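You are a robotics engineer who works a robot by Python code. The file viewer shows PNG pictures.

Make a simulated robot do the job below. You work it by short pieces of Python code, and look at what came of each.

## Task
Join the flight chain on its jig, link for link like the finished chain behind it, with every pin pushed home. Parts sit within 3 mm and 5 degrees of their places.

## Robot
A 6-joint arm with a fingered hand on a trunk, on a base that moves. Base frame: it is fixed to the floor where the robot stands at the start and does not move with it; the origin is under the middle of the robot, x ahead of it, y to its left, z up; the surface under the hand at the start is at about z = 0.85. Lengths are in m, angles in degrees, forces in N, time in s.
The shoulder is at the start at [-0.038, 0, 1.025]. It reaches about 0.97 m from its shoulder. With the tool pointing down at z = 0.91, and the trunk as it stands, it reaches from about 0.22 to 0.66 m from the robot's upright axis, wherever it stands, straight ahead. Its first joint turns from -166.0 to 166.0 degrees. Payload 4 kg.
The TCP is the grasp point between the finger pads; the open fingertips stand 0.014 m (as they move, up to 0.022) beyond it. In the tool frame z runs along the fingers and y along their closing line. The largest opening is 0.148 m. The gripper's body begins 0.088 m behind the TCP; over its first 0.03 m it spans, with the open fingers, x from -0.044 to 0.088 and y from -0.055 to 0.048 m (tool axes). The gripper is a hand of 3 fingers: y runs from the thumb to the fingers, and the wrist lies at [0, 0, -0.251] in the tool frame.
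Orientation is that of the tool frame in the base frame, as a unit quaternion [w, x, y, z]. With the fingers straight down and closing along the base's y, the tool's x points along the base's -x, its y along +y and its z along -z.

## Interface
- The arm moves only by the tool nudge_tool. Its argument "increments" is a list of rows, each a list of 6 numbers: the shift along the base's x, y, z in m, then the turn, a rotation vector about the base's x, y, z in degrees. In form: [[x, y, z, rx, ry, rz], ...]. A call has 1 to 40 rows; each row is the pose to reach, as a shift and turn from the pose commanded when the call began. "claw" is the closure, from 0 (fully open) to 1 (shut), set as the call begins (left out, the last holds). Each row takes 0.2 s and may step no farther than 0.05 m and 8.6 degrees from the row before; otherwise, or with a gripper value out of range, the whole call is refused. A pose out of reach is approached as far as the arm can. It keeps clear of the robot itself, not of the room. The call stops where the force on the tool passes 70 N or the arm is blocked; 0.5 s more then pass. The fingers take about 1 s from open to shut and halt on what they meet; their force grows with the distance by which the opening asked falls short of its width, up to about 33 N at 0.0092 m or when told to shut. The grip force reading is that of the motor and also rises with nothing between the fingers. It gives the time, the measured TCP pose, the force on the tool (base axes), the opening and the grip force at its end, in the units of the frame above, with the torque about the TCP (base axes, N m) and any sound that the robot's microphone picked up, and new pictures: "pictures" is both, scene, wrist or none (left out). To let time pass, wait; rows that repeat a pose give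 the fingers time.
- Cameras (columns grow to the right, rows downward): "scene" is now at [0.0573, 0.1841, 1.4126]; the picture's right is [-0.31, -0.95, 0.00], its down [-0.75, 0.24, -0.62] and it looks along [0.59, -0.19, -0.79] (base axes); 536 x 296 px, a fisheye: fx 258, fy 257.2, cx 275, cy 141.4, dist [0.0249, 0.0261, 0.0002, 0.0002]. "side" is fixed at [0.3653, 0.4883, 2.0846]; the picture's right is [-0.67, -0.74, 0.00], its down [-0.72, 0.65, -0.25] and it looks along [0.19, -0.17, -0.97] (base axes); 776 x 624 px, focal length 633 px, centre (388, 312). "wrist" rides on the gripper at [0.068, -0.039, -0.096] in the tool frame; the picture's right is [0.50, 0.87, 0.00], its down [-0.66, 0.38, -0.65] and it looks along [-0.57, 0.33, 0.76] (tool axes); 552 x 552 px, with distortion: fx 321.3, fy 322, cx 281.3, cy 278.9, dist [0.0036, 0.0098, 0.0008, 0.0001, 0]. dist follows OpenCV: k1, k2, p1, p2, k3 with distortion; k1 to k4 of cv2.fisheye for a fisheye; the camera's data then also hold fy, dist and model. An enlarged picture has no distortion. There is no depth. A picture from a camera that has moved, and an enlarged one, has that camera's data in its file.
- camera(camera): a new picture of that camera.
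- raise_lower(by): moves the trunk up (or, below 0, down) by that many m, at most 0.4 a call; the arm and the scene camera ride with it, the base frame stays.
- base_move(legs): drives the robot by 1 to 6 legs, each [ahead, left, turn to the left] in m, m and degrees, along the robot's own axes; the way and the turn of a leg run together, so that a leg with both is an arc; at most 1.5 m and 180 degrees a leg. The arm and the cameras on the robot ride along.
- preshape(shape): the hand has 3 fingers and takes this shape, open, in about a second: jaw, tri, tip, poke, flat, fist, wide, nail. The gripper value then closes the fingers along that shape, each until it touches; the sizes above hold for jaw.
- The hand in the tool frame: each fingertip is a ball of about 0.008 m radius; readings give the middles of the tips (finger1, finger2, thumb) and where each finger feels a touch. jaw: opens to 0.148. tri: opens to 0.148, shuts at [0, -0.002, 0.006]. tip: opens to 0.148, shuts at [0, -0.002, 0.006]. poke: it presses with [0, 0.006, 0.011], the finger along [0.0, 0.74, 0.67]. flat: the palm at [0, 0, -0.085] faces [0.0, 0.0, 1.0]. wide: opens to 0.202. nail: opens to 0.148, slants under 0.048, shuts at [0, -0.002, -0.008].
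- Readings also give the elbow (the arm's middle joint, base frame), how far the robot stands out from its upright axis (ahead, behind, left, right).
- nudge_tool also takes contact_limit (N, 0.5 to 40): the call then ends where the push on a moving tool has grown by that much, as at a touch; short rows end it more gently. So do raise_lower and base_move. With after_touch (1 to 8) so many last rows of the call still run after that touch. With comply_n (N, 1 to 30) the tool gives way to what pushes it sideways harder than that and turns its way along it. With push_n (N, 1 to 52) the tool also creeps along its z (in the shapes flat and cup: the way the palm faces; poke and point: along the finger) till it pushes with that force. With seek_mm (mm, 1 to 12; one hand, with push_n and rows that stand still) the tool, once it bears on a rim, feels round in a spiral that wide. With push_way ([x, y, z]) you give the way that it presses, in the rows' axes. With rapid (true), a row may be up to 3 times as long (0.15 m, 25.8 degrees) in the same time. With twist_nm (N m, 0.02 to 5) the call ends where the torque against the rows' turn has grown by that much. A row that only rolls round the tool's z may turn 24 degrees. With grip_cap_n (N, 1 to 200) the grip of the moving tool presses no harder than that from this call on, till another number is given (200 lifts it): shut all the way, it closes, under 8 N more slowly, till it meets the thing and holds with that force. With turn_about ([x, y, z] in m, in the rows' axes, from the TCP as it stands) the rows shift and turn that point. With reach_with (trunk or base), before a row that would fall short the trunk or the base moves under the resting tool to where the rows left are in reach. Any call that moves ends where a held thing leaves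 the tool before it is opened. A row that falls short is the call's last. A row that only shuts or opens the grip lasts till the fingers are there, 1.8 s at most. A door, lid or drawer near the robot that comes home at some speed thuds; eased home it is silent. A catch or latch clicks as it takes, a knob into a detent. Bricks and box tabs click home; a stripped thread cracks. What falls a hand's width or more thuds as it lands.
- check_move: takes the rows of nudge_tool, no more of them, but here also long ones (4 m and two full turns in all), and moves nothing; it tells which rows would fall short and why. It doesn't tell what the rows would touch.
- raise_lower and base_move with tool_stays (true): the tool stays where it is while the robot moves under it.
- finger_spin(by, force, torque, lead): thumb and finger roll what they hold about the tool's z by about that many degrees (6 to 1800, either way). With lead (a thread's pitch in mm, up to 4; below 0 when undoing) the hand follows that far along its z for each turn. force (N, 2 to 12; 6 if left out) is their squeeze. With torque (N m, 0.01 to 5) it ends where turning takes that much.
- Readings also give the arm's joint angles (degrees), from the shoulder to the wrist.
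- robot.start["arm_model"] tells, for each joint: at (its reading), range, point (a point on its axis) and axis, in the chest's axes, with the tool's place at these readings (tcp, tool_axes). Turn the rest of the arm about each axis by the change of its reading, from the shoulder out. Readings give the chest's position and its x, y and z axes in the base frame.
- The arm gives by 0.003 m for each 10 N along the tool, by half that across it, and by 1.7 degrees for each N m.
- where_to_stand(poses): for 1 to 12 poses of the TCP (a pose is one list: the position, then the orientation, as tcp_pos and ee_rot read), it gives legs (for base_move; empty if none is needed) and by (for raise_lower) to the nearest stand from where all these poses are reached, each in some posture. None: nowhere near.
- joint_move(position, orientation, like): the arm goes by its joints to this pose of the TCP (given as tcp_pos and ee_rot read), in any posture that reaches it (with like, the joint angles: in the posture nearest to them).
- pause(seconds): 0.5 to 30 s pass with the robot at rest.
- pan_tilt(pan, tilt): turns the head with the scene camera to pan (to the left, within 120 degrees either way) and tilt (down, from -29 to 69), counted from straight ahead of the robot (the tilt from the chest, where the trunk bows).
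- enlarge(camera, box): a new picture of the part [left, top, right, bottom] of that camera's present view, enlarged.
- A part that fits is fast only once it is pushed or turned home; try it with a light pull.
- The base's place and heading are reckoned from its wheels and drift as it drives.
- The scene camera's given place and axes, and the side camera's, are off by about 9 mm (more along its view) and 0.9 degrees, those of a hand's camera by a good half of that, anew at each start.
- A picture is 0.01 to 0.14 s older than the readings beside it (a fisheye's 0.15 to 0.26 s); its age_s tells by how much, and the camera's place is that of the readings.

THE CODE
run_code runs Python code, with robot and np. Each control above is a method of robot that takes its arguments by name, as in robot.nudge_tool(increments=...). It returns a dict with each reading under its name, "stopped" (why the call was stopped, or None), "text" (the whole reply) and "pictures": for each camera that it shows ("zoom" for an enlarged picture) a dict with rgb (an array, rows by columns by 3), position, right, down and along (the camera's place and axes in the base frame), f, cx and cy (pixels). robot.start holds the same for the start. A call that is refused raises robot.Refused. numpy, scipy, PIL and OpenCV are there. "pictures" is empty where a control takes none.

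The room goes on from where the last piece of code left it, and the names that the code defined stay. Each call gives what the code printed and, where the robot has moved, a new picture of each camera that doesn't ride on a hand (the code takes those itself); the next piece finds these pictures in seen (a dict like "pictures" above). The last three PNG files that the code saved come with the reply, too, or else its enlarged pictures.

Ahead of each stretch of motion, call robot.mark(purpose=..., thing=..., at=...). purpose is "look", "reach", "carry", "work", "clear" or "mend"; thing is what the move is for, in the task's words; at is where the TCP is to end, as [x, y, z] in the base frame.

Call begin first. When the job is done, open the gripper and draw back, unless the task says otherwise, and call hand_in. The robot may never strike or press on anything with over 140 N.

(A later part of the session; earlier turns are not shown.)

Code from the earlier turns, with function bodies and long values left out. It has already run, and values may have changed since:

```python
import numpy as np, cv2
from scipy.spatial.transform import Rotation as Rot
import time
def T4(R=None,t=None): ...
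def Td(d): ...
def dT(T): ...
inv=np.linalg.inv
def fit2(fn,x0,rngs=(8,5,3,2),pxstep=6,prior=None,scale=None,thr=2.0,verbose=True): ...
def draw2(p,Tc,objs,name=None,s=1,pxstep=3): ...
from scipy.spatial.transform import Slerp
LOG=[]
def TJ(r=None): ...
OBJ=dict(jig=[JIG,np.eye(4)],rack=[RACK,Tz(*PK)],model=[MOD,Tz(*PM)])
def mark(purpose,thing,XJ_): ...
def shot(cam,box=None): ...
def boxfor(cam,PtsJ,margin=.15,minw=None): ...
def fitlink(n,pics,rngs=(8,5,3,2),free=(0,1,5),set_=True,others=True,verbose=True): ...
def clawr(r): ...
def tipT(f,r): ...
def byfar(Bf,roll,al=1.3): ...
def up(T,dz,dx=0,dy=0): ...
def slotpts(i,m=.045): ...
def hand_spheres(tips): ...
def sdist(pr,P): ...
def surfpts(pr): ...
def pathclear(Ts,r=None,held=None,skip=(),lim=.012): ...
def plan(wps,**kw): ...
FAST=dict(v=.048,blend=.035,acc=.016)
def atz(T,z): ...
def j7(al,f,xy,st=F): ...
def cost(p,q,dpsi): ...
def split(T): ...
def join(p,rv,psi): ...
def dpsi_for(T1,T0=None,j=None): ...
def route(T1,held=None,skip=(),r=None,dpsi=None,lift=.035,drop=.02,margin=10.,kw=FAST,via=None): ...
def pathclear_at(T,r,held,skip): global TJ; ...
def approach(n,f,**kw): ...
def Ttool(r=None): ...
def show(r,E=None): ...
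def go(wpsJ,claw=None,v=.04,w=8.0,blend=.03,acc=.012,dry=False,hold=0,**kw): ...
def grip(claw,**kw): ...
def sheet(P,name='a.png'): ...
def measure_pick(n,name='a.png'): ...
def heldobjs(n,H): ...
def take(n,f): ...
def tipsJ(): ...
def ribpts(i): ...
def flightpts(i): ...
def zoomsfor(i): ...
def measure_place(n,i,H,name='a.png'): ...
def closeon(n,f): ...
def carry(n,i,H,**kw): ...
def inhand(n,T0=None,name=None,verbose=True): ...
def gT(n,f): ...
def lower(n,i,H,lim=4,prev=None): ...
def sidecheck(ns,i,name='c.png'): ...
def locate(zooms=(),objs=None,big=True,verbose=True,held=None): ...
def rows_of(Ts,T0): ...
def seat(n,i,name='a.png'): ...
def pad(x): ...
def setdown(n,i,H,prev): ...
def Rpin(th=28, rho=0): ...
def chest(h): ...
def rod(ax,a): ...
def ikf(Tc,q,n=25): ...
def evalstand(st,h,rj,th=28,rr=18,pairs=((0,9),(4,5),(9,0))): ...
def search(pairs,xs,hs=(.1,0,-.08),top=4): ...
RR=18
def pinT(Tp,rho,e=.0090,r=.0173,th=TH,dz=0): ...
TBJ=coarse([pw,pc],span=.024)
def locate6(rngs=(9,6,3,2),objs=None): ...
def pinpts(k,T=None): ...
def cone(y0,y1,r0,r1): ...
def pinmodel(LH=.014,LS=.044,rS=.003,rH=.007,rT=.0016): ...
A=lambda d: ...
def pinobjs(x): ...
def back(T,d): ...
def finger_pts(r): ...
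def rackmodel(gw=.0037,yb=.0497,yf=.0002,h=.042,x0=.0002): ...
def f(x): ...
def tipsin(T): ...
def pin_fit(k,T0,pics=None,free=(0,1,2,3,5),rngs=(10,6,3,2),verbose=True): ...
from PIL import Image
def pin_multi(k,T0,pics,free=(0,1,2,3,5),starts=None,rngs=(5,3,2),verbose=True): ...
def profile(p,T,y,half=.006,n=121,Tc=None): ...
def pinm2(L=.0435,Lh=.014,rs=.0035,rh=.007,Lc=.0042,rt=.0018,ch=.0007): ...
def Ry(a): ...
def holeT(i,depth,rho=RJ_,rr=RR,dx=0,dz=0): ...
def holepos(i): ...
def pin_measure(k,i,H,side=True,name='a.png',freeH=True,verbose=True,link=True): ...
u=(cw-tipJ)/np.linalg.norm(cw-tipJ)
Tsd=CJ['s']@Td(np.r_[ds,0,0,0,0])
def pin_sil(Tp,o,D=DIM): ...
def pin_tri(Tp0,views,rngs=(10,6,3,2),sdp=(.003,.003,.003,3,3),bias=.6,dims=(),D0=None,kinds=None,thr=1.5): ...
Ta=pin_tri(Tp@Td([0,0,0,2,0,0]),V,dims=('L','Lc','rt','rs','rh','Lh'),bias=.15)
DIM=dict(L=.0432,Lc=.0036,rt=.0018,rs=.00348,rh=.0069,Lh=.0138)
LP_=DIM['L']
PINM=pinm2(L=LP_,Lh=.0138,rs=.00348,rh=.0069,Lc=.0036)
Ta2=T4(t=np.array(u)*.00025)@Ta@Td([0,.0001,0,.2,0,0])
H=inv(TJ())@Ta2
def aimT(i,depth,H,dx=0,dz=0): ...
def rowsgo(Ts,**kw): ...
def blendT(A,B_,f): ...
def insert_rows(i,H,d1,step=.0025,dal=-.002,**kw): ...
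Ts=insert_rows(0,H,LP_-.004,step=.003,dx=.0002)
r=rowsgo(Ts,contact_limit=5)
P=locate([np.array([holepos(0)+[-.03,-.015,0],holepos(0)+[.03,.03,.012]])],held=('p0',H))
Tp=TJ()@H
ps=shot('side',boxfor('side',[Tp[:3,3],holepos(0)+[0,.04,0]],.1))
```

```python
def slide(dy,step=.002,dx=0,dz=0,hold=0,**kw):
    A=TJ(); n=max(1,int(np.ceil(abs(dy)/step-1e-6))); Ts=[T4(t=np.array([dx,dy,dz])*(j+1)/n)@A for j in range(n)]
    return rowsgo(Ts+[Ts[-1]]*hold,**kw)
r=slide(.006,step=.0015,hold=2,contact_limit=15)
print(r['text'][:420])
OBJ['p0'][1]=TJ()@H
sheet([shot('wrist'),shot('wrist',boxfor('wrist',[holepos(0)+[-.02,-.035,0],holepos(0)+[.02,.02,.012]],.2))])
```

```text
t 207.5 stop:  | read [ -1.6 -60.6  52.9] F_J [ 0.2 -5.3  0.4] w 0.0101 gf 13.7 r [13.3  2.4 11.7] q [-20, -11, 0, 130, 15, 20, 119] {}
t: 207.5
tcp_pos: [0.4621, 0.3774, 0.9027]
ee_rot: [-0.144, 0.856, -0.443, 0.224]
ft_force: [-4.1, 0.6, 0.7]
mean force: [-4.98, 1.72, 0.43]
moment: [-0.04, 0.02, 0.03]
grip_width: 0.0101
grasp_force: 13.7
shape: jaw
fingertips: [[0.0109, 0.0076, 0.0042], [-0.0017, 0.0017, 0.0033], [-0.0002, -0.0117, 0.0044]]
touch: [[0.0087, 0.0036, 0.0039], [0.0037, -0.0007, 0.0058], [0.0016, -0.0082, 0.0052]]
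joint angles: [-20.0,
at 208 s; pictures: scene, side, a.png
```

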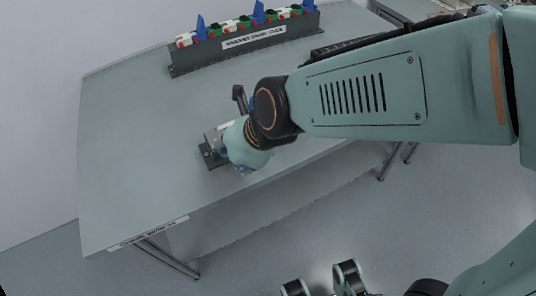

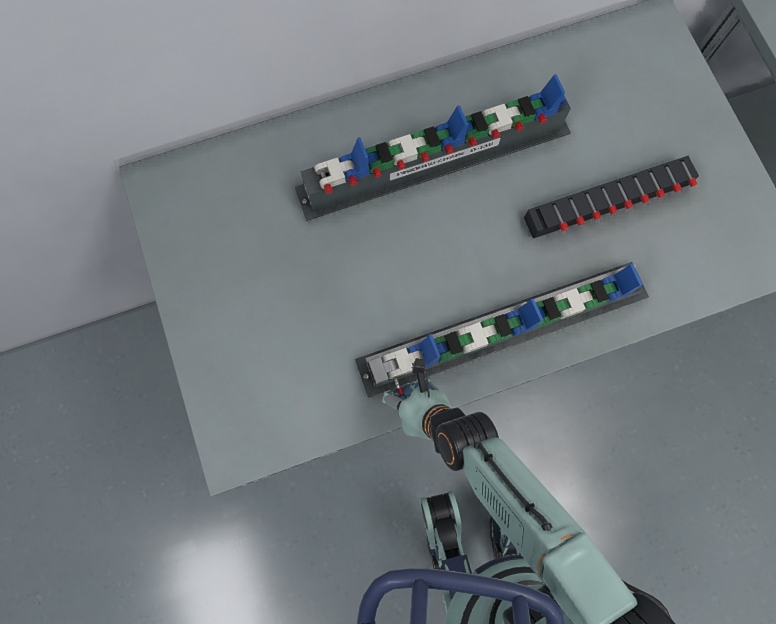

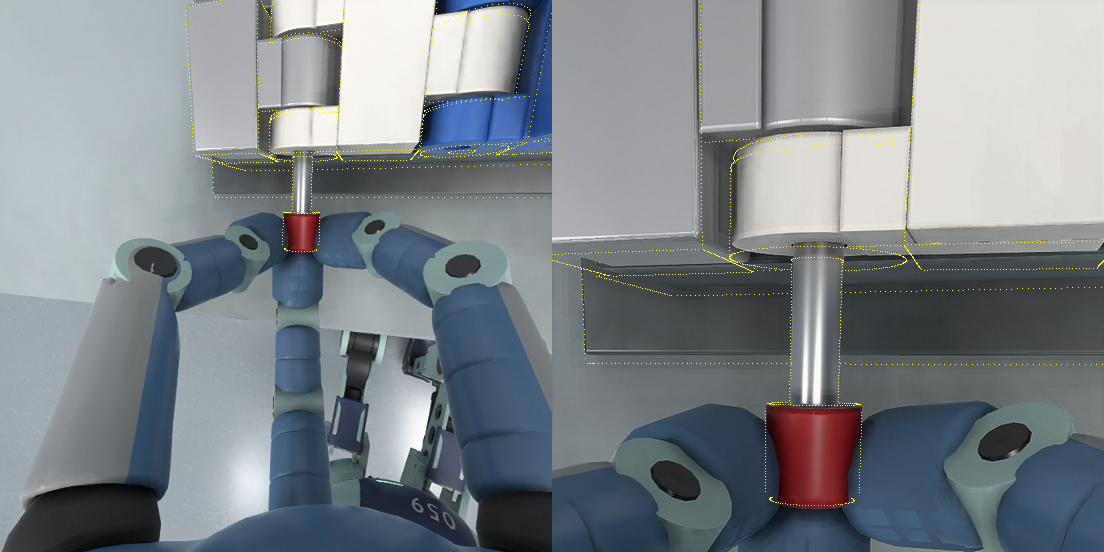

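```python
r=slide(.0195,step=.002,hold=2,contact_limit=12)
print(r['text'][:420])
OBJ['p0'][1]=TJ()@H
sheet([shot('wrist'),shot('wrist',boxfor('wrist',[holepos(0)+[-.02,-.02,0],holepos(0)+[.02,.01,.012]],.2))])
ps=shot('side',boxfor('side',[holepos(0)+[0,-.02,0],holepos(0)+[0,.04,0]],.1)); Image.fromarray(ps['rgb']).save('b.png')
```

```text
t 209.5 stop: stopped in row 7: the force on the tool changed by as much as was asked; the commanded pos | read [ -1.  -52.5  52.9] F_J [ 0.  -1.4  1.4] w 0.0107 gf 13.9 r [14.1  2.  11.7] q [-20, -10, 0, 129, 15, 21, 118] {}
t: 209.5
tcp_pos: [0.4694, 0.3739, 0.9027]
ee_rot: [-0.144, 0.857, -0.442, 0.222]
ft_force: [-1.3, 0.5, 1.4]
moment: [0.03, -0.02, 0.0]
grip_width: 0.0107
grasp_force: 13.9
shape: jaw
fingertips: [[0.0122, 0.007, 0.0041], [-0.0006, 0.0019, 0.0027], [-0.0002, -0.0117, 0.0044]]
touch: [[0.0089, 0.0039, 0.0038], [0.0037, -0.0007, 0.0055], [0.0021, -0.0092, 0.0048]]
joint angles: [-19.7, -9.8, 0.0, 128.8, 15.3, 20.6, 118
at 209 s; pictures: scene, side, a.png, b.png
```

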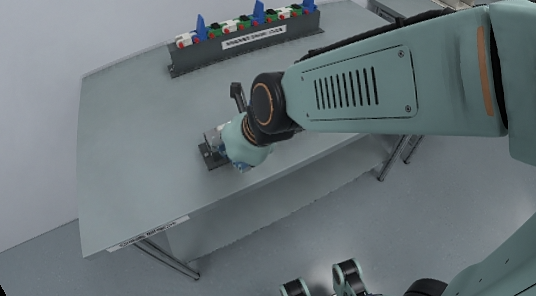

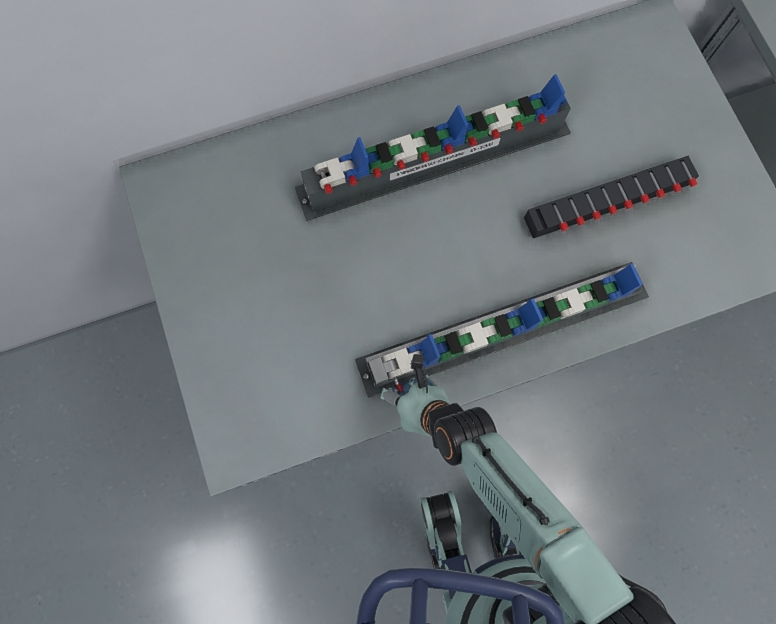

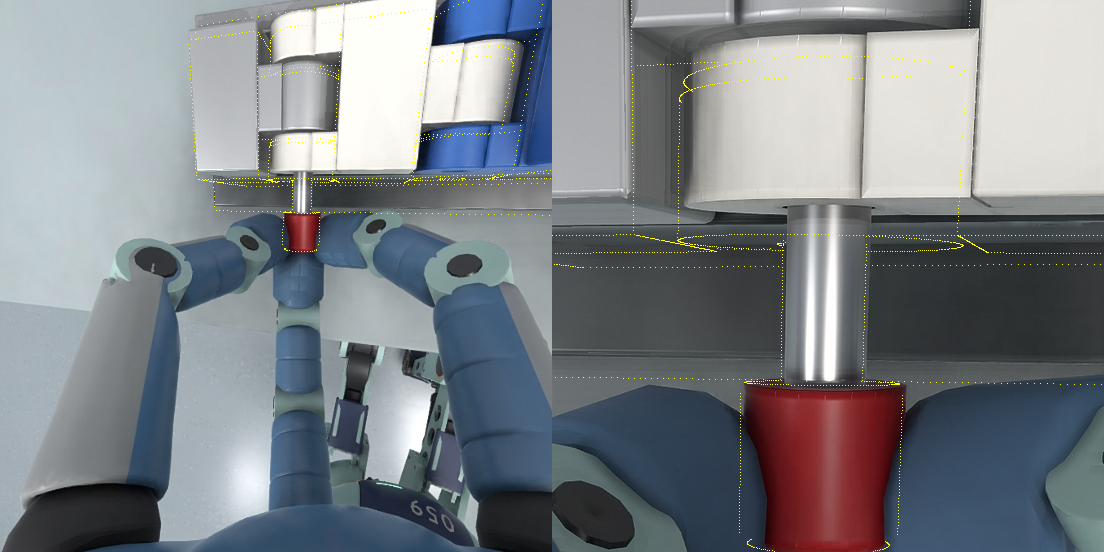

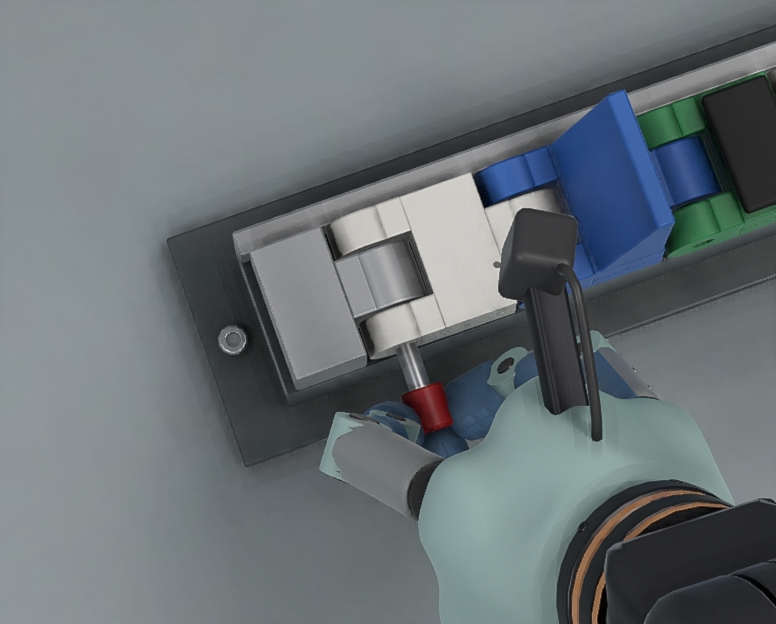

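```python
P=locate([np.array([holepos(0)+[-.03,-.015,0],holepos(0)+[.03,.03,.012]])],held=('p0',H))
Tp=TJ()@H; OBJ['p0'][1]=Tp; print('tip-hole',((Tp[:3,3]+Tp[:3,1]*LP_-holepos(0))*1000).round(2),np.degrees([-Tp[0,1],Tp[2,1]]).round(2))
r=slide(.005,step=.001,hold=2,contact_limit=25)
print(r['text'][:420])
OBJ['p0'][1]=TJ()@H
sheet([shot('wrist'),shot('wrist',boxfor('wrist',[holepos(0)+[-.02,-.02,0],holepos(0)+[.02,.01,.012]],.2))])
```

```text
starts [(0.513, [-1.1, -2.7, -1.0]), (0.338, [-0.3, -0.7, -0.6]), (0.338, [-0.3, -0.7, -0.6]), (0.244, [3.7, -0.7, -2.6]), (0.232, [-2.0, -0.8, -0.4]), (0.183, [-1.0, 1.8, -0.7])]
   located: shift [-1.21 -2.54 -2.27] score 0.51 [(538, 594, 0.67), (643, 752, 0.69)]
tip-hole [-0.24 29.16 -0.92] [-0.25 -0.23]
t 211.2 stop:  | read [ -1.2 -51.   51.5] F_J [-0.4 -9.6  1.2] w 0.0107 gf 14.1 r [14.1  2.7 11.7] q [-20, -9, 0, 128, 15, 21, 118] {}
t: 211.2
tcp_pos: [0.4709, 0.3736, 0.9013]
ee_rot: [-0.145, 0.858, -0.441, 0.22]
ft_force: [-10.8, 3.5, 2.6]
mean force: [-8.83, 3.78, 1.15]
moment: [-0.01, 0.02, 0.03]
grip_width: 0.0107
grasp_force: 14.1
shape: jaw
fingertips: [[0.0122, 0.007, 0.0041], [-0.0024, 0.0013, 0.0034], [-0.0002, -0.0117, 0.0044]]
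touch: [[0.0088, 0.0037, 0.0043], [0.0014, -0.0009, 0.0063], [0.0019, -0.0083, 0.0049]]
joint angles: [-19.6,
at 211 s; pictures: scene, side, a.png
```

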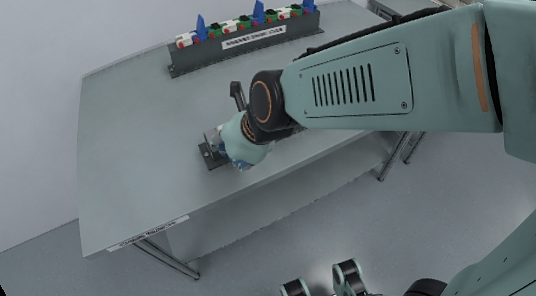

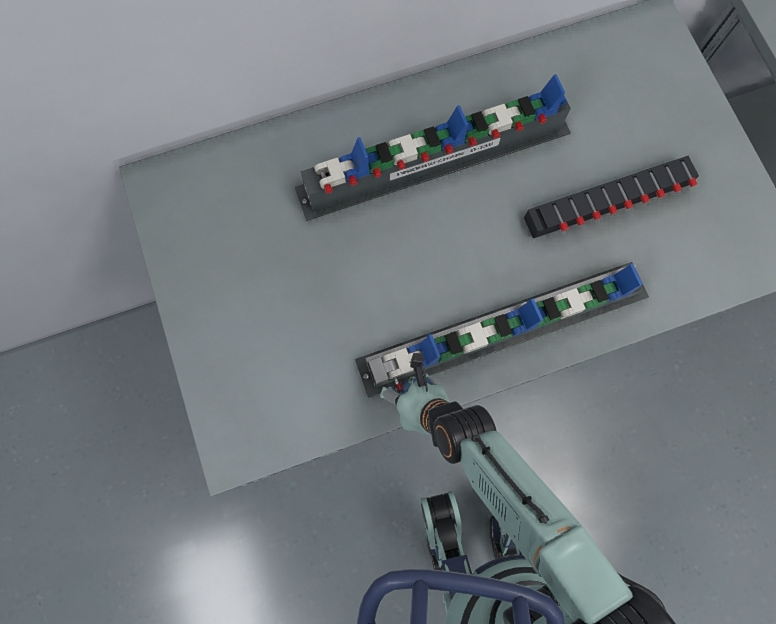

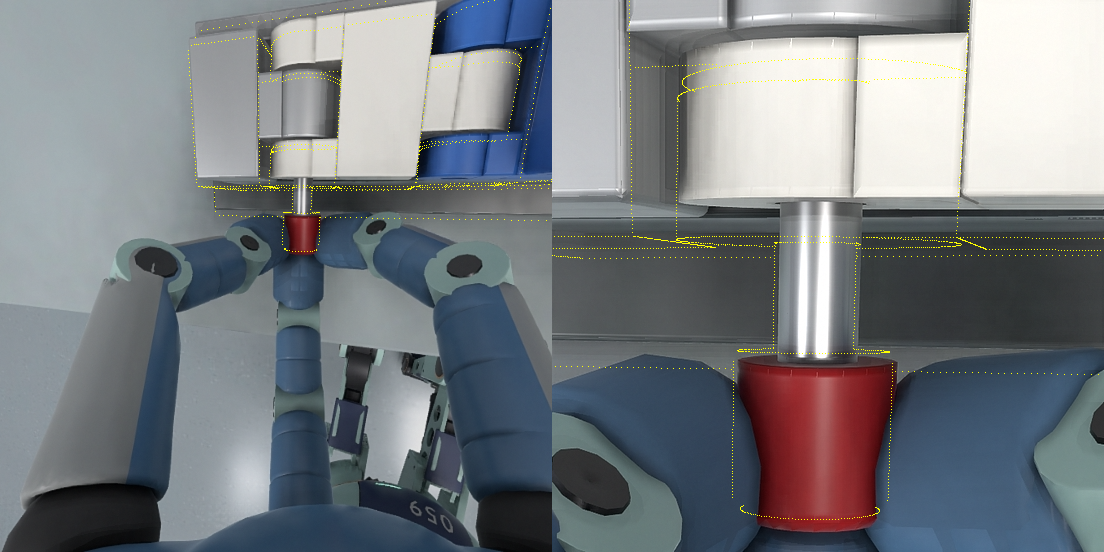

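```python
r=slide(.013,step=.0015,hold=2,contact_limit=22)
print(r['text'][:420])
OBJ['p0'][1]=TJ()@H
Image.fromarray(np.hstack([shot('wrist')['rgb'],shot('wrist',[232,160,372,300])['rgb']])).save('a.png')
ps=shot('side',boxfor('side',[holepos(0)+[0,-.02,0],holepos(0)+[0,.04,0]],.1)); Image.fromarray(ps['rgb']).save('b.png')
```

```text
t 213.6 stop:  | read [ -1.6 -40.3  53.4] F_J [  0.2 -11.6   2.3] w 0.0108 gf 14.6 r [14.7  2.7 11.7] q [-19, -8, 0, 126, 16, 22, 118] {}
t: 213.6
tcp_pos: [0.481, 0.3701, 0.9032]
ee_rot: [-0.144, 0.858, -0.44, 0.221]
ft_force: [-9.8, 3.9, 2.4]
mean force: [-10.87, 3.95, 2.32]
moment: [0.0, 0.05, 0.04]
grip_width: 0.0108
grasp_force: 14.6
shape: jaw
fingertips: [[0.011, 0.0097, 0.0047], [-0.0024, 0.0013, 0.0034], [-0.0002, -0.0117, 0.0044]]
touch: [[0.0088, 0.0037, 0.0038], [0.0023, -0.0002, 0.0061], [0.0022, -0.0075, 0.0051]]
joint angles: [-19.2, -7.
at 214 s; pictures: scene, side, a.png, b.png
```

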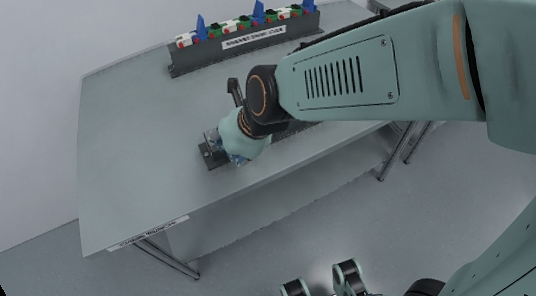

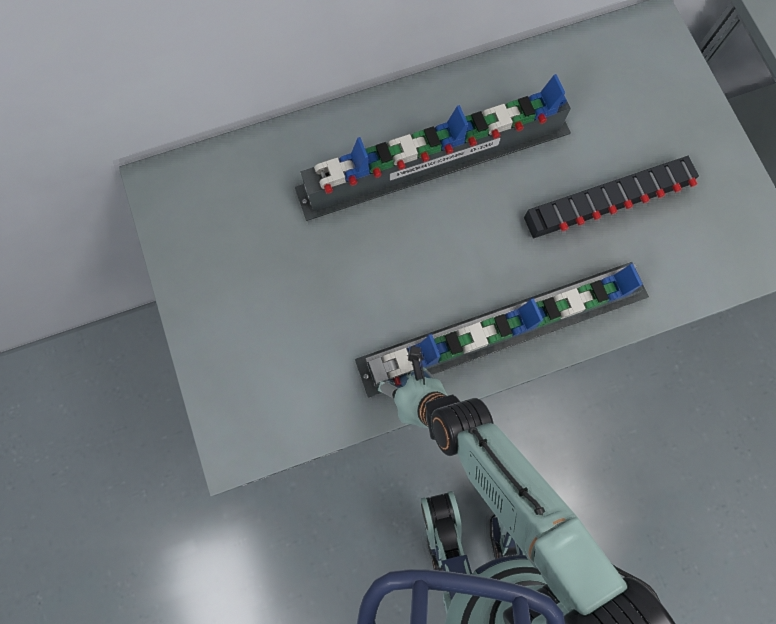

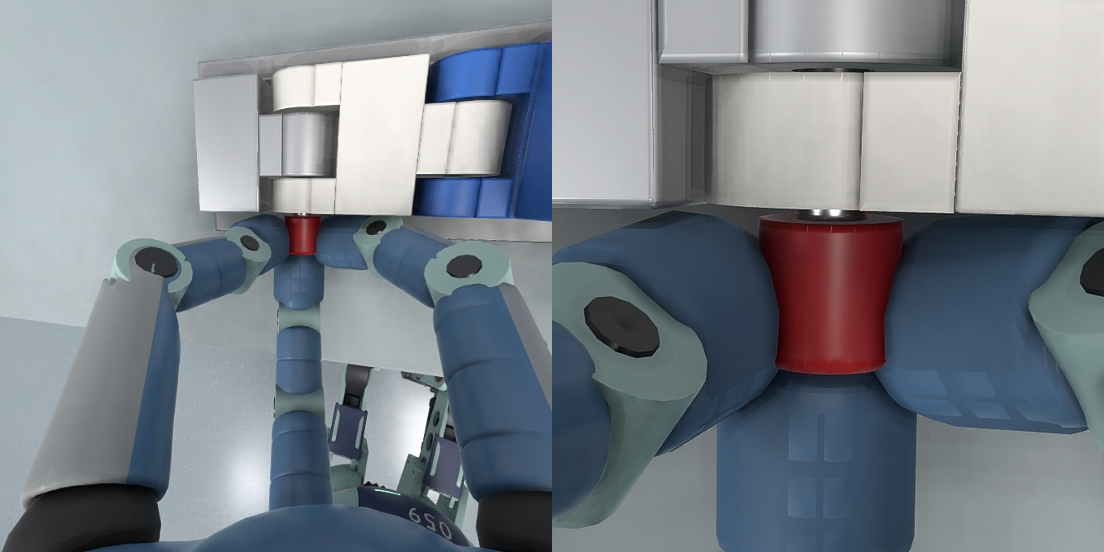

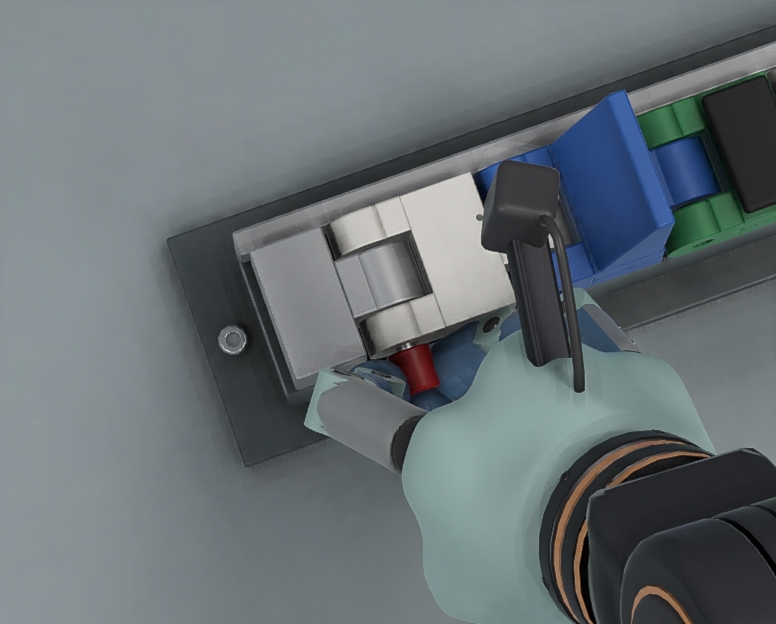

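```python
r=slide(.0045,step=.001,hold=2,contact_limit=25)
print(r['text'][:420])
Image.fromarray(np.hstack([shot('wrist')['rgb'],shot('wrist',[232,160,372,300])['rgb']])).save('a.png')
ps=shot('side',boxfor('side',[holepos(0)+[0,-.02,0],holepos(0)+[0,.04,0]],.1)); Image.fromarray(ps['rgb']).save('b.png')
pm=shot('side',boxfor('side',[OBJ['model'][1][:3,3]+[0,0,.1]],.1)); Image.fromarray(pm['rgb']).save('c.png')
```

```text
t 215.2 stop:  | read [ -1.4 -37.4  52.5] F_J [ -1.  -16.2   3.8] w 0.0111 gf 13.7 r [14.7  2.7 11.4] q [-19, -7, 0, 126, 16, 22, 118] {'heard': 'snap'}
   !! reading differs from the aim [ -2.2 -32.5  50.7]
t: 215.2
tcp_pos: [0.4836, 0.3689, 0.9023]
ee_rot: [-0.144, 0.858, -0.441, 0.22]
ft_force: [-15.4, 7.1, 3.8]
mean force: [-14.73, 6.8, 3.8]
moment: [-0.03, 0.03, -0.01]
grip_width: 0.0111
grasp_force: 13.7
shape: jaw
fingertips: [[0.011, 0.0097, 0.0047], [-0.0024, 0.0013, 0.0034], [0.0005, -0.0114, 0.0053]]
touch: [[0.0091, 0.0053, 0.004], [0.0023, 0.001, 0.0062], [0.0019, -0.0059, 0.0047]]
joint angles: [-19.2, -7.3
at 215 s; pictures: scene, side, a.png, b.png, c.png
```

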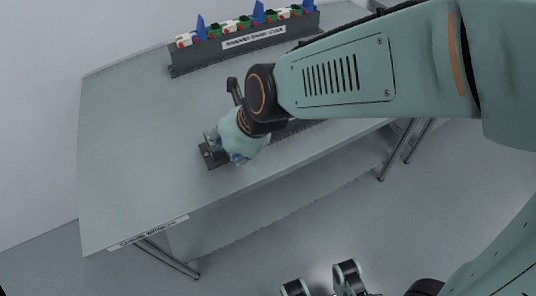

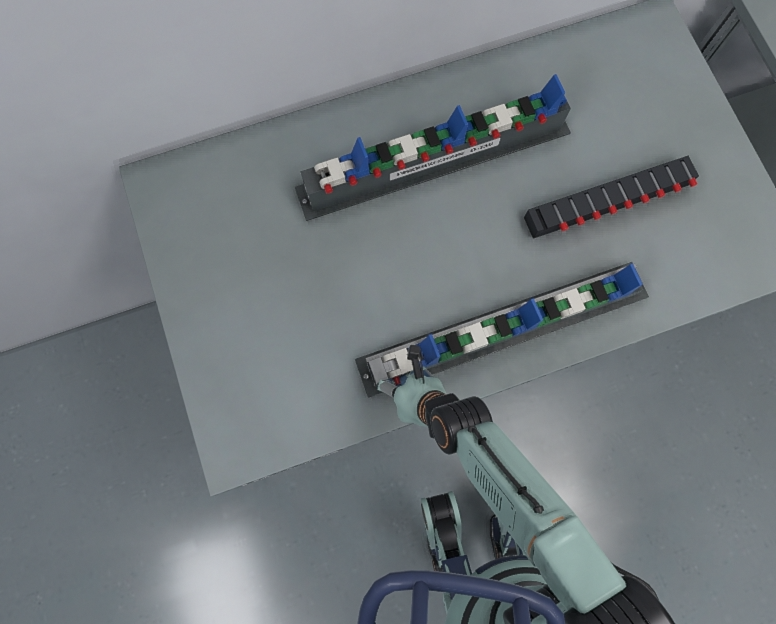

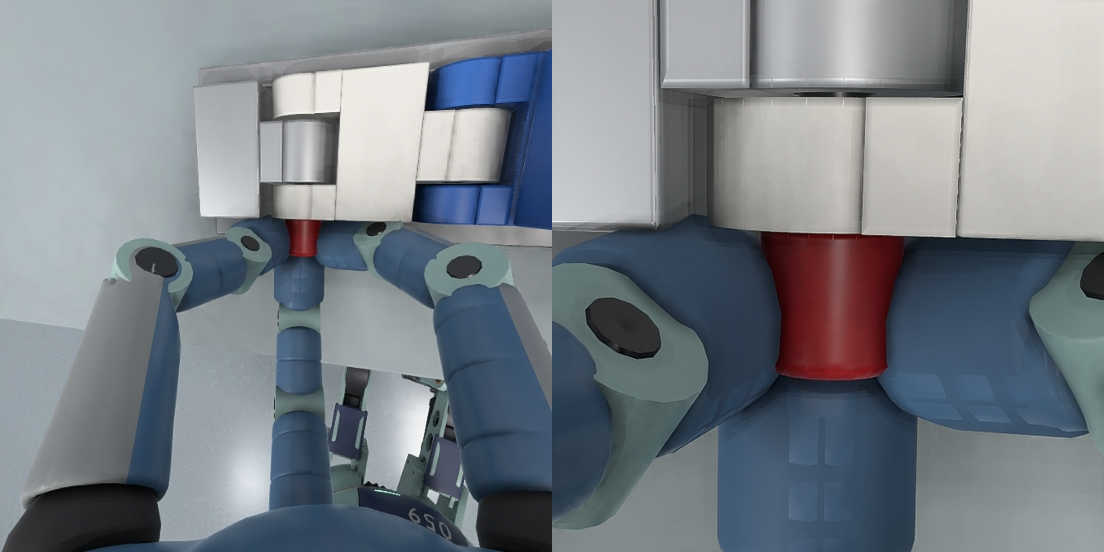

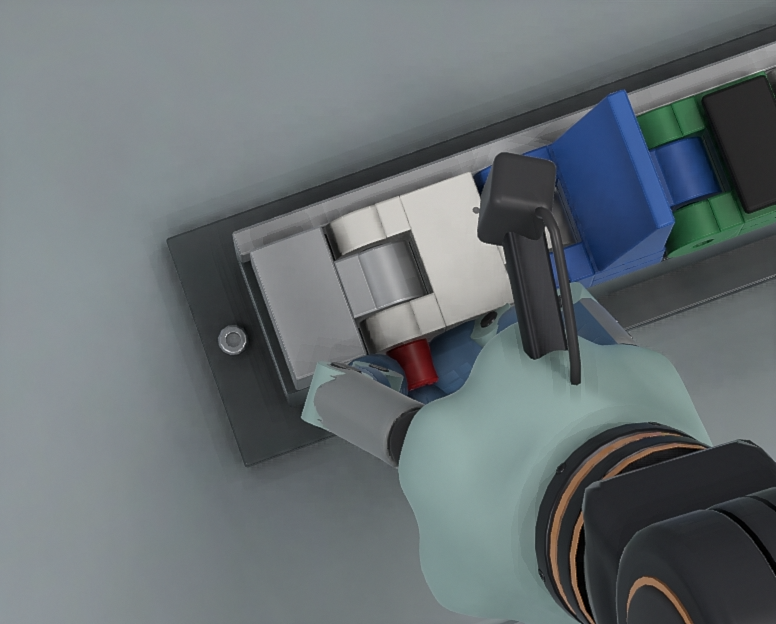

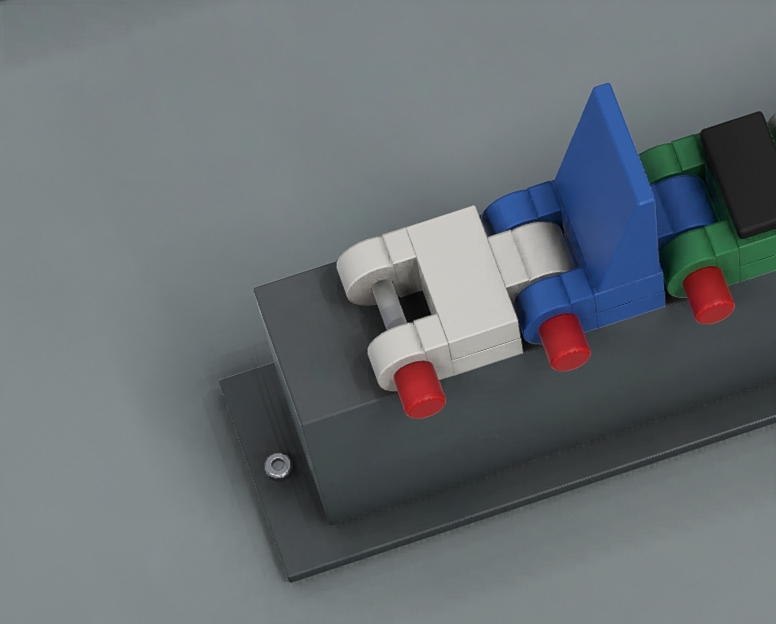

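```python
r=slide(-.008,step=.002,hold=2)
print(r['text'][:420])
Image.fromarray(np.hstack([shot('wrist')['rgb'],shot('wrist',[232,160,372,300])['rgb']])).save('a.png')
P=locate([np.array([holepos(0)+[-.03,-.015,0],holepos(0)+[.03,.03,.012]])],objs=[(o[0],o[1],k!='p0') for k,o in OBJ.items()])
print((TJ()[:3,3]*1000).round(1))
```

```text
t 216.5 stop:  | read [ -1.9 -39.5  52.9] F_J [ 0.2 -2.1  1.7] w 0.0107 gf 14.2 r [15.   2.7 11.8] q [-19, -8, 0, 126, 16, 21, 118] {}
t: 216.5
tcp_pos: [0.4819, 0.3701, 0.9027]
ee_rot: [-0.144, 0.856, -0.443, 0.223]
ft_force: [-1.3, 1.1, 0.6]
mean force: [-2.0, 0.54, 1.73]
moment: [0.0, 0.0, -0.01]
grip_width: 0.0107
grasp_force: 14.2
shape: jaw
fingertips: [[0.0126, 0.0081, 0.0036], [-0.0024, 0.0013, 0.0034], [-0.0008, -0.0118, 0.0052]]
touch: [[0.0093, 0.0041, 0.0045], [0.0029, -0.0008, 0.0059], [0.0021, -0.007, 0.0043]]
joint angles: [-19.3, -7.
   starts [(0.528, [0.0, -0.0, 1.1]), (0.52, [0.7, 0.4, 2.2]), (0.48, [0.1, 1.0, 1.5]), (0.337, [-2.5, 0.1, 0.4]), (0.302, [3.2, 0.1, 1.2]), (0.245, [-0.0, -3.2, 0.4])]
   located: shift [ 0.02 -0.03  1.03] score 0.54 [(383, 440, 0.62), (387, 470, 0.56)]
[ -2.2 -40.6  51.7]
at 217 s; pictures: scene, side, a.png
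```

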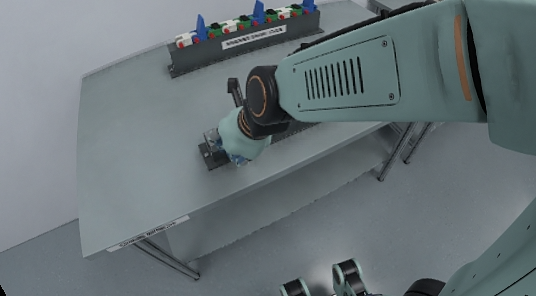

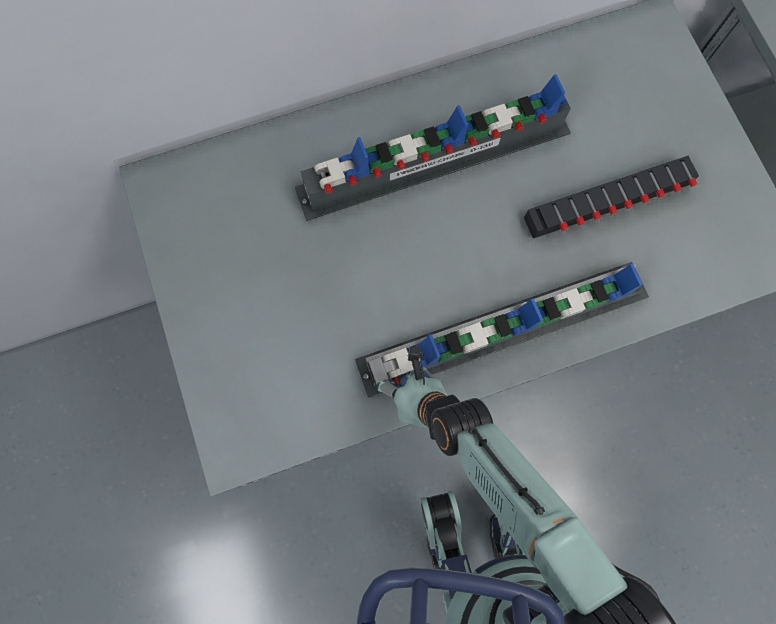

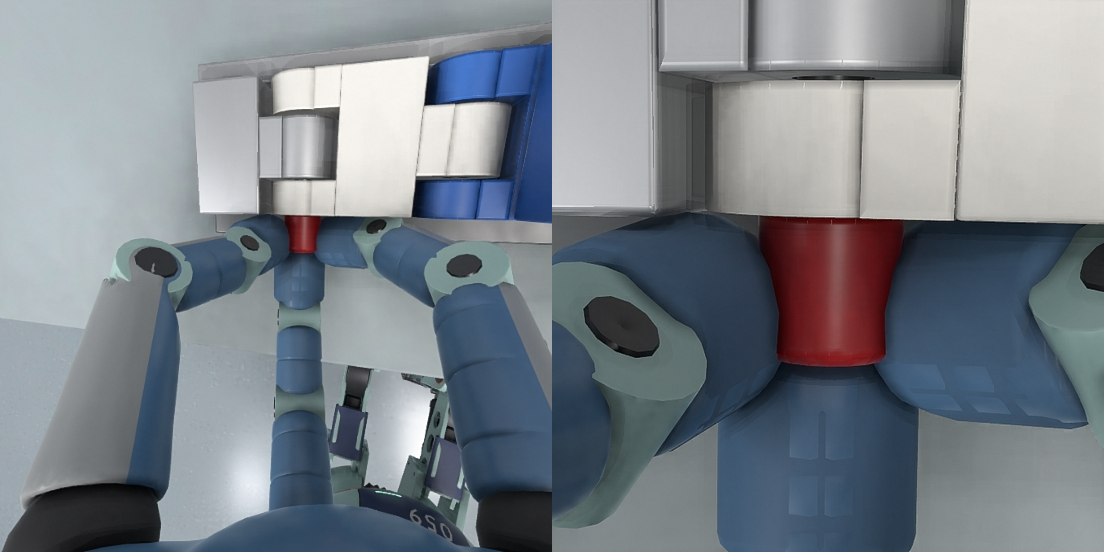

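```python
r=slide(-.0035,step=.0018,hold=2)
Image.fromarray(np.hstack([shot('wrist')['rgb'],shot('wrist',[232,160,372,300])['rgb']])).save('a.png')
OBJ['p0'][1]=T4(t=holepos(0))
P=locate([np.array([holepos(0)+[-.03,-.015,0],holepos(0)+[.03,.03,.012]])])
print((TJ()[:3,3]*1000).round(1))
for k in range(1,10): print(k,(OBJ['p%d'%k][1][:3,3]*1000).round(1),dT(OBJ['p%d'%k][1])[3:].round(2))
```

```text
t 217.6 stop:  | read [ -0.8 -40.3  51.1] F_J [0.5 2.8 2.2] w 0.0102 gf 13.8 r [15.6  1.6 11.8] q [-19, -8, 0, 127, 16, 21, 118] {}
   starts [(0.502, [0.8, 2.3, 0.6]), (0.479, [0.7, 1.2, 0.3]), (0.475, [0.7, 2.3, -0.1]), (0.373, [1.9, 1.2, 0.8]), (0.338, [-3.5, 1.2, 0.4]), (0.191, [0.9, -3.0, 0.6])]
   located: shift [1.05 1.95 1.06] score 0.42 [(399, 446, 0.66), (333, 507, 0.73)]
[ -1.1 -42.1  52.8]
1 [425.4 159.4  39.3] [ 0.    0.   -0.03]
2 [461.4 159.4  39.3] [ 0.    0.   -0.03]
3 [497.4 159.4  39.3] [ 0.    0.   -0.03]
4 [533.5 159.3  39.3] [ 0.    0.   -0.03]
5 [568.3 159.3  39.3] [ 0.    0.   -0.03]
6 [605.3 159.3  39.3] [ 0.    0.   -0.03]
7 [640.4 159.3  39.3] [ 0.    0.   -0.03]
8 [677.3 159.3  39.3] [ 0.    0.   -0.03]
9 [713.2 159.3  39.3] [ 0.    0.   -0.03]
at 218 s; pictures: scene, side, a.png
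```

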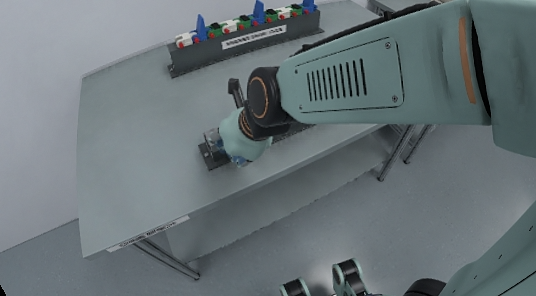

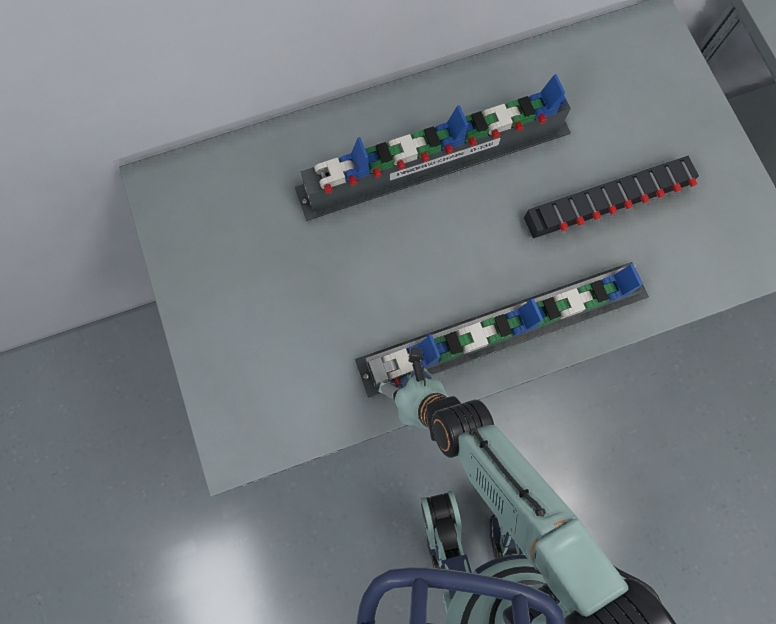

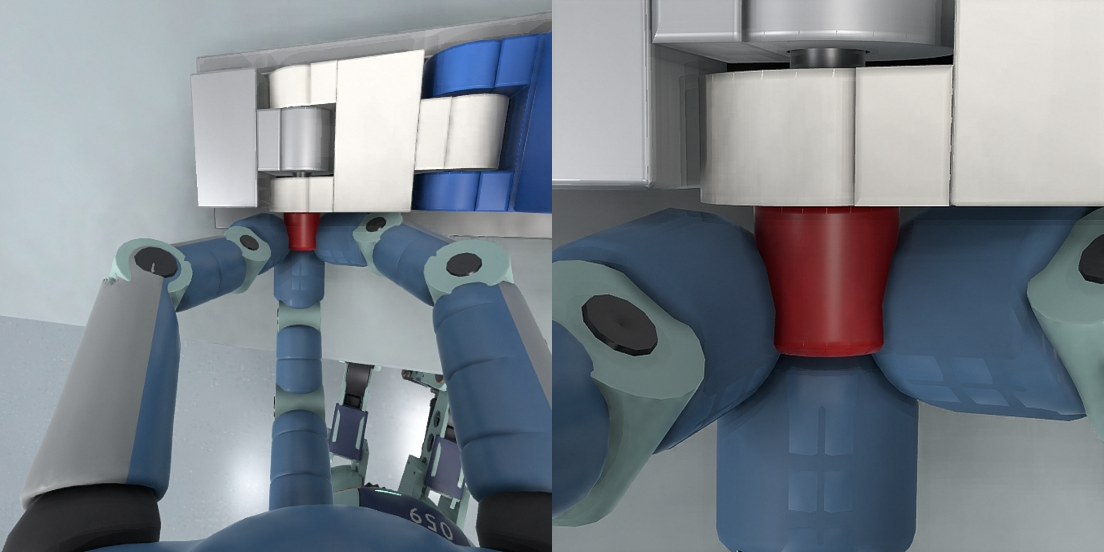

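```python
for l in LOG[-14:-8]: print(l['t'],l['grasp_force'],l['grip_width'],l['stopped'])
def route2(T1,held=None,skip=(),r=None,pre=(),margin=9.,zs=np.arange(.085,.22,.008),blends=(.075,.05,.035),vias=(0,),dpsi=None):
    T0=TJ(); Ta=pre[-1] if len(pre) else T0
    d=dpsi_for(T1) if dpsi is None else dpsi; (rv0,p0),(rv1,_)=split(Ta),split(T1)
    c0=pathclear([T0@T4(t=(0,0,1e-5))],r,held,skip); c1=pathclear_at(T1,r,held,skip); out=[]
    for via in vias:
      for bl in blends:
        for zc in zs:
            if zc<max(Ta[2,3]+.02,T1[2,3]+.02): continue
            A=np.r_[Ta[:2,3],zc];B_=np.r_[T1[:2,3],zc]; W=list(pre)
            for f in np.linspace(0,1,7):
                p=A+(B_-A)*f; p[0]+=via*np.sin(np.pi*f); W.append(join(p,rv0+(rv1-rv0)*f,p0+d*f))
            W.append(T1); kw=dict(FAST,blend=bl); Ts=plan(W,**kw); c=pathclear(Ts,r,held,skip)
            if all(v[0]>=min(margin,c0.get(k,(99,))[0]-1,c1.get(k,(99,))[0]-1) for k,v in c.items()):
                P_=np.array([T0[:3,3]]+[T[:3,3] for T in Ts]); out.append((np.linalg.norm(np.diff(P_,axis=0),axis=1).sum(),W,kw,c,zc,via)); break
    assert out,(c,c0,c1)
    L_,W,kw,c,zc,via=min(out,key=lambda a:a[0]); print('   route %.3f m, z %.3f, blend %.3f via %.2f'%(L_,zc,kw['blend'],via),c); return W,kw
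def pin_grasp(k): return pinT(OBJ['p%d'%k][1],RR,e=.0095,dz=.0004)
k=1; Tg=pin_grasp(k); Th=back(Tg,.028)
t0=time.time()
W,kw=route2(Th,r=.0205,pre=[up(TJ(),.006,0,-.009)],skip=('p0',)); print(time.time()-t0)
for T in plan(W,**kw): print((T[:3,3]*1000).round(0),end=' ')
go(W,dry=True,**kw)
print(pathclear([up(TJ(),.006,0,-.009),up(TJ(),.04,0,-.009)],.0205))
```

```text
196.6 0.1 0.0247 None
197.1 0.0 0.0247 None
198.2 0.0 0.0112 None
198.8 14.0 0.0111 None
202.4 14.6 0.0103 None
204.3 14.4 0.0101 None
   route 0.564 m, z 0.141, blend 0.075 via 0.00 {'jig': (0.5, 0.0, 65), 'w1': (-0.1, 0.0, 21), 'b1': (1.4, 0.0, 15), 'b3': (10.6, 0.63, 36)}
1.036430835723877
[ -1. -49.  65.] [ -1. -50.  96.] [ 19. -42. 121.] [ 48. -30. 137.] [ 89. -13. 141.] [132.   6. 141.] [176.  24. 141.] [220.  43. 141.] [264.  61. 141.] [308.  80. 141.] [351.  98. 141.] [386. 113. 130.] [413. 124. 112.] [417. 126.  85.] [417. 126.  69.] [417. 126.  64.] 16 every row is in reach
{'jig': (1.4, 0.0, 65), 'w1': (0.9, 0.0, 21), 'b1': (2.1, 0.0, 16), 'p0': (0.8, 0.14, 21)}
at 218 s; pictures: scene, side
```

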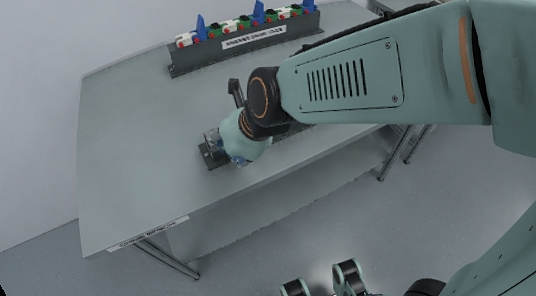

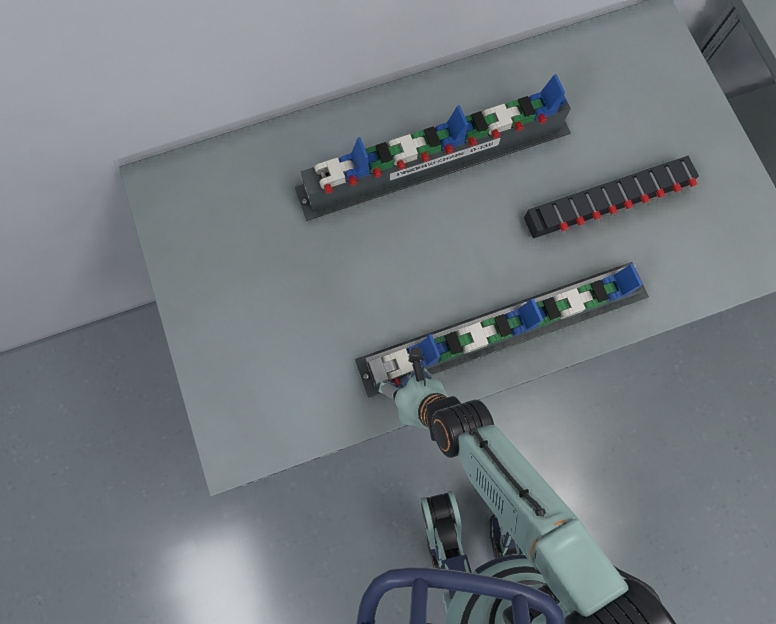

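```python
def release(thing):
    A=TJ(); Ts=[up(A,dz,0,dy) for dy,dz in[(-.0008,0),(-.0025,0),(-.0055,.001),(-.010,.005)]]
    mark('clear',thing,Ts[-1][:3,3]); return rowsgo(Ts,claw=float(clawr(.0205)))
def rackpts(k): c=OBJ['p%d'%k][1][:3,3]; return np.array([c+[-.03,-.018,0],c+[.04,.055,.005]])
def reach_pin(k,vias=(0,)):
    Tg=pin_grasp(k); Th=back(Tg,.028); W,kw=route2(Th,r=.0205,vias=vias,skip=('p%d'%(k-1),))
    mark('reach','pin %d in the rack'%(k+1),Tg[:3,3]); go(W,**kw)
def look_pin(k):
    P=locate([rackpts(k)]); n='p%d'%k; T0=OBJ[n][1].copy()
    pics=[shot('wrist',boxfor('wrist',pinpts(k),.1))]
    T=fitlink(n,pics,rngs=(4,3,2),free=(0,1),verbose=False); print('   pin',(dT(inv(T0)@T)[:3]*1000).round(2),fit2.info,'score %.2f'%fit2.score,'tips',tipsin(T))
    sheet([P[0]]+pics)
release('pin 1, seated')
pw0=shot('wrist',[212,140,392,320]); Image.fromarray(pw0['rgb']).save('b.png')
reach_pin(1); look_pin(1)
```

```text
t 219.4 stop:  | read [ -0.7 -50.7  57.5] F_J [-0.6 -0.4 -1.2] w 0.024 gf 0.1 r [19.8 19.8 20.3] q [-20, -10, 0, 128, 15, 21, 119] {}
   route 0.572 m, z 0.149, blend 0.075 via 0.00 {'jig': (6.9, 0.0, 65), 'w1': (6.4, 0.0, 21), 'b1': (7.3, 0.0, 17)}
t 223.0 stop:  | read [418.1 127.4  62.9] F_J [-0.5  0.1  0.2] w 0.024 gf 0.0 r [19.8 19.8 20.3] q [18, 22, 0, 81, 3, 32, 87] {}
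   starts [(0.616, [1.3, 0.9, -2.8]), (0.591, [1.3, 1.0, -2.8]), (0.544, [0.7, 0.6, -1.7]), (0.469, [-0.2, 0.3, -1.0]), (0.464, [1.6, 0.5, -1.5]), (0.345, [0.6, -3.4, -1.7])]
   located: shift [ 0.88  0.62 -2.55] score 0.71 [(740, 817, 0.41), (661, 740, 0.32)]
   pin [-0.04 -0.1   0.  ] [(141, 151, 0.21)] score 0.75 tips [[9.4, -20.9, 27.5], [-3.1, -47.5, 9.4], [-23.8, -20.9, 16.4]]
at 223 s; pictures: scene, side, b.png, a.png
```

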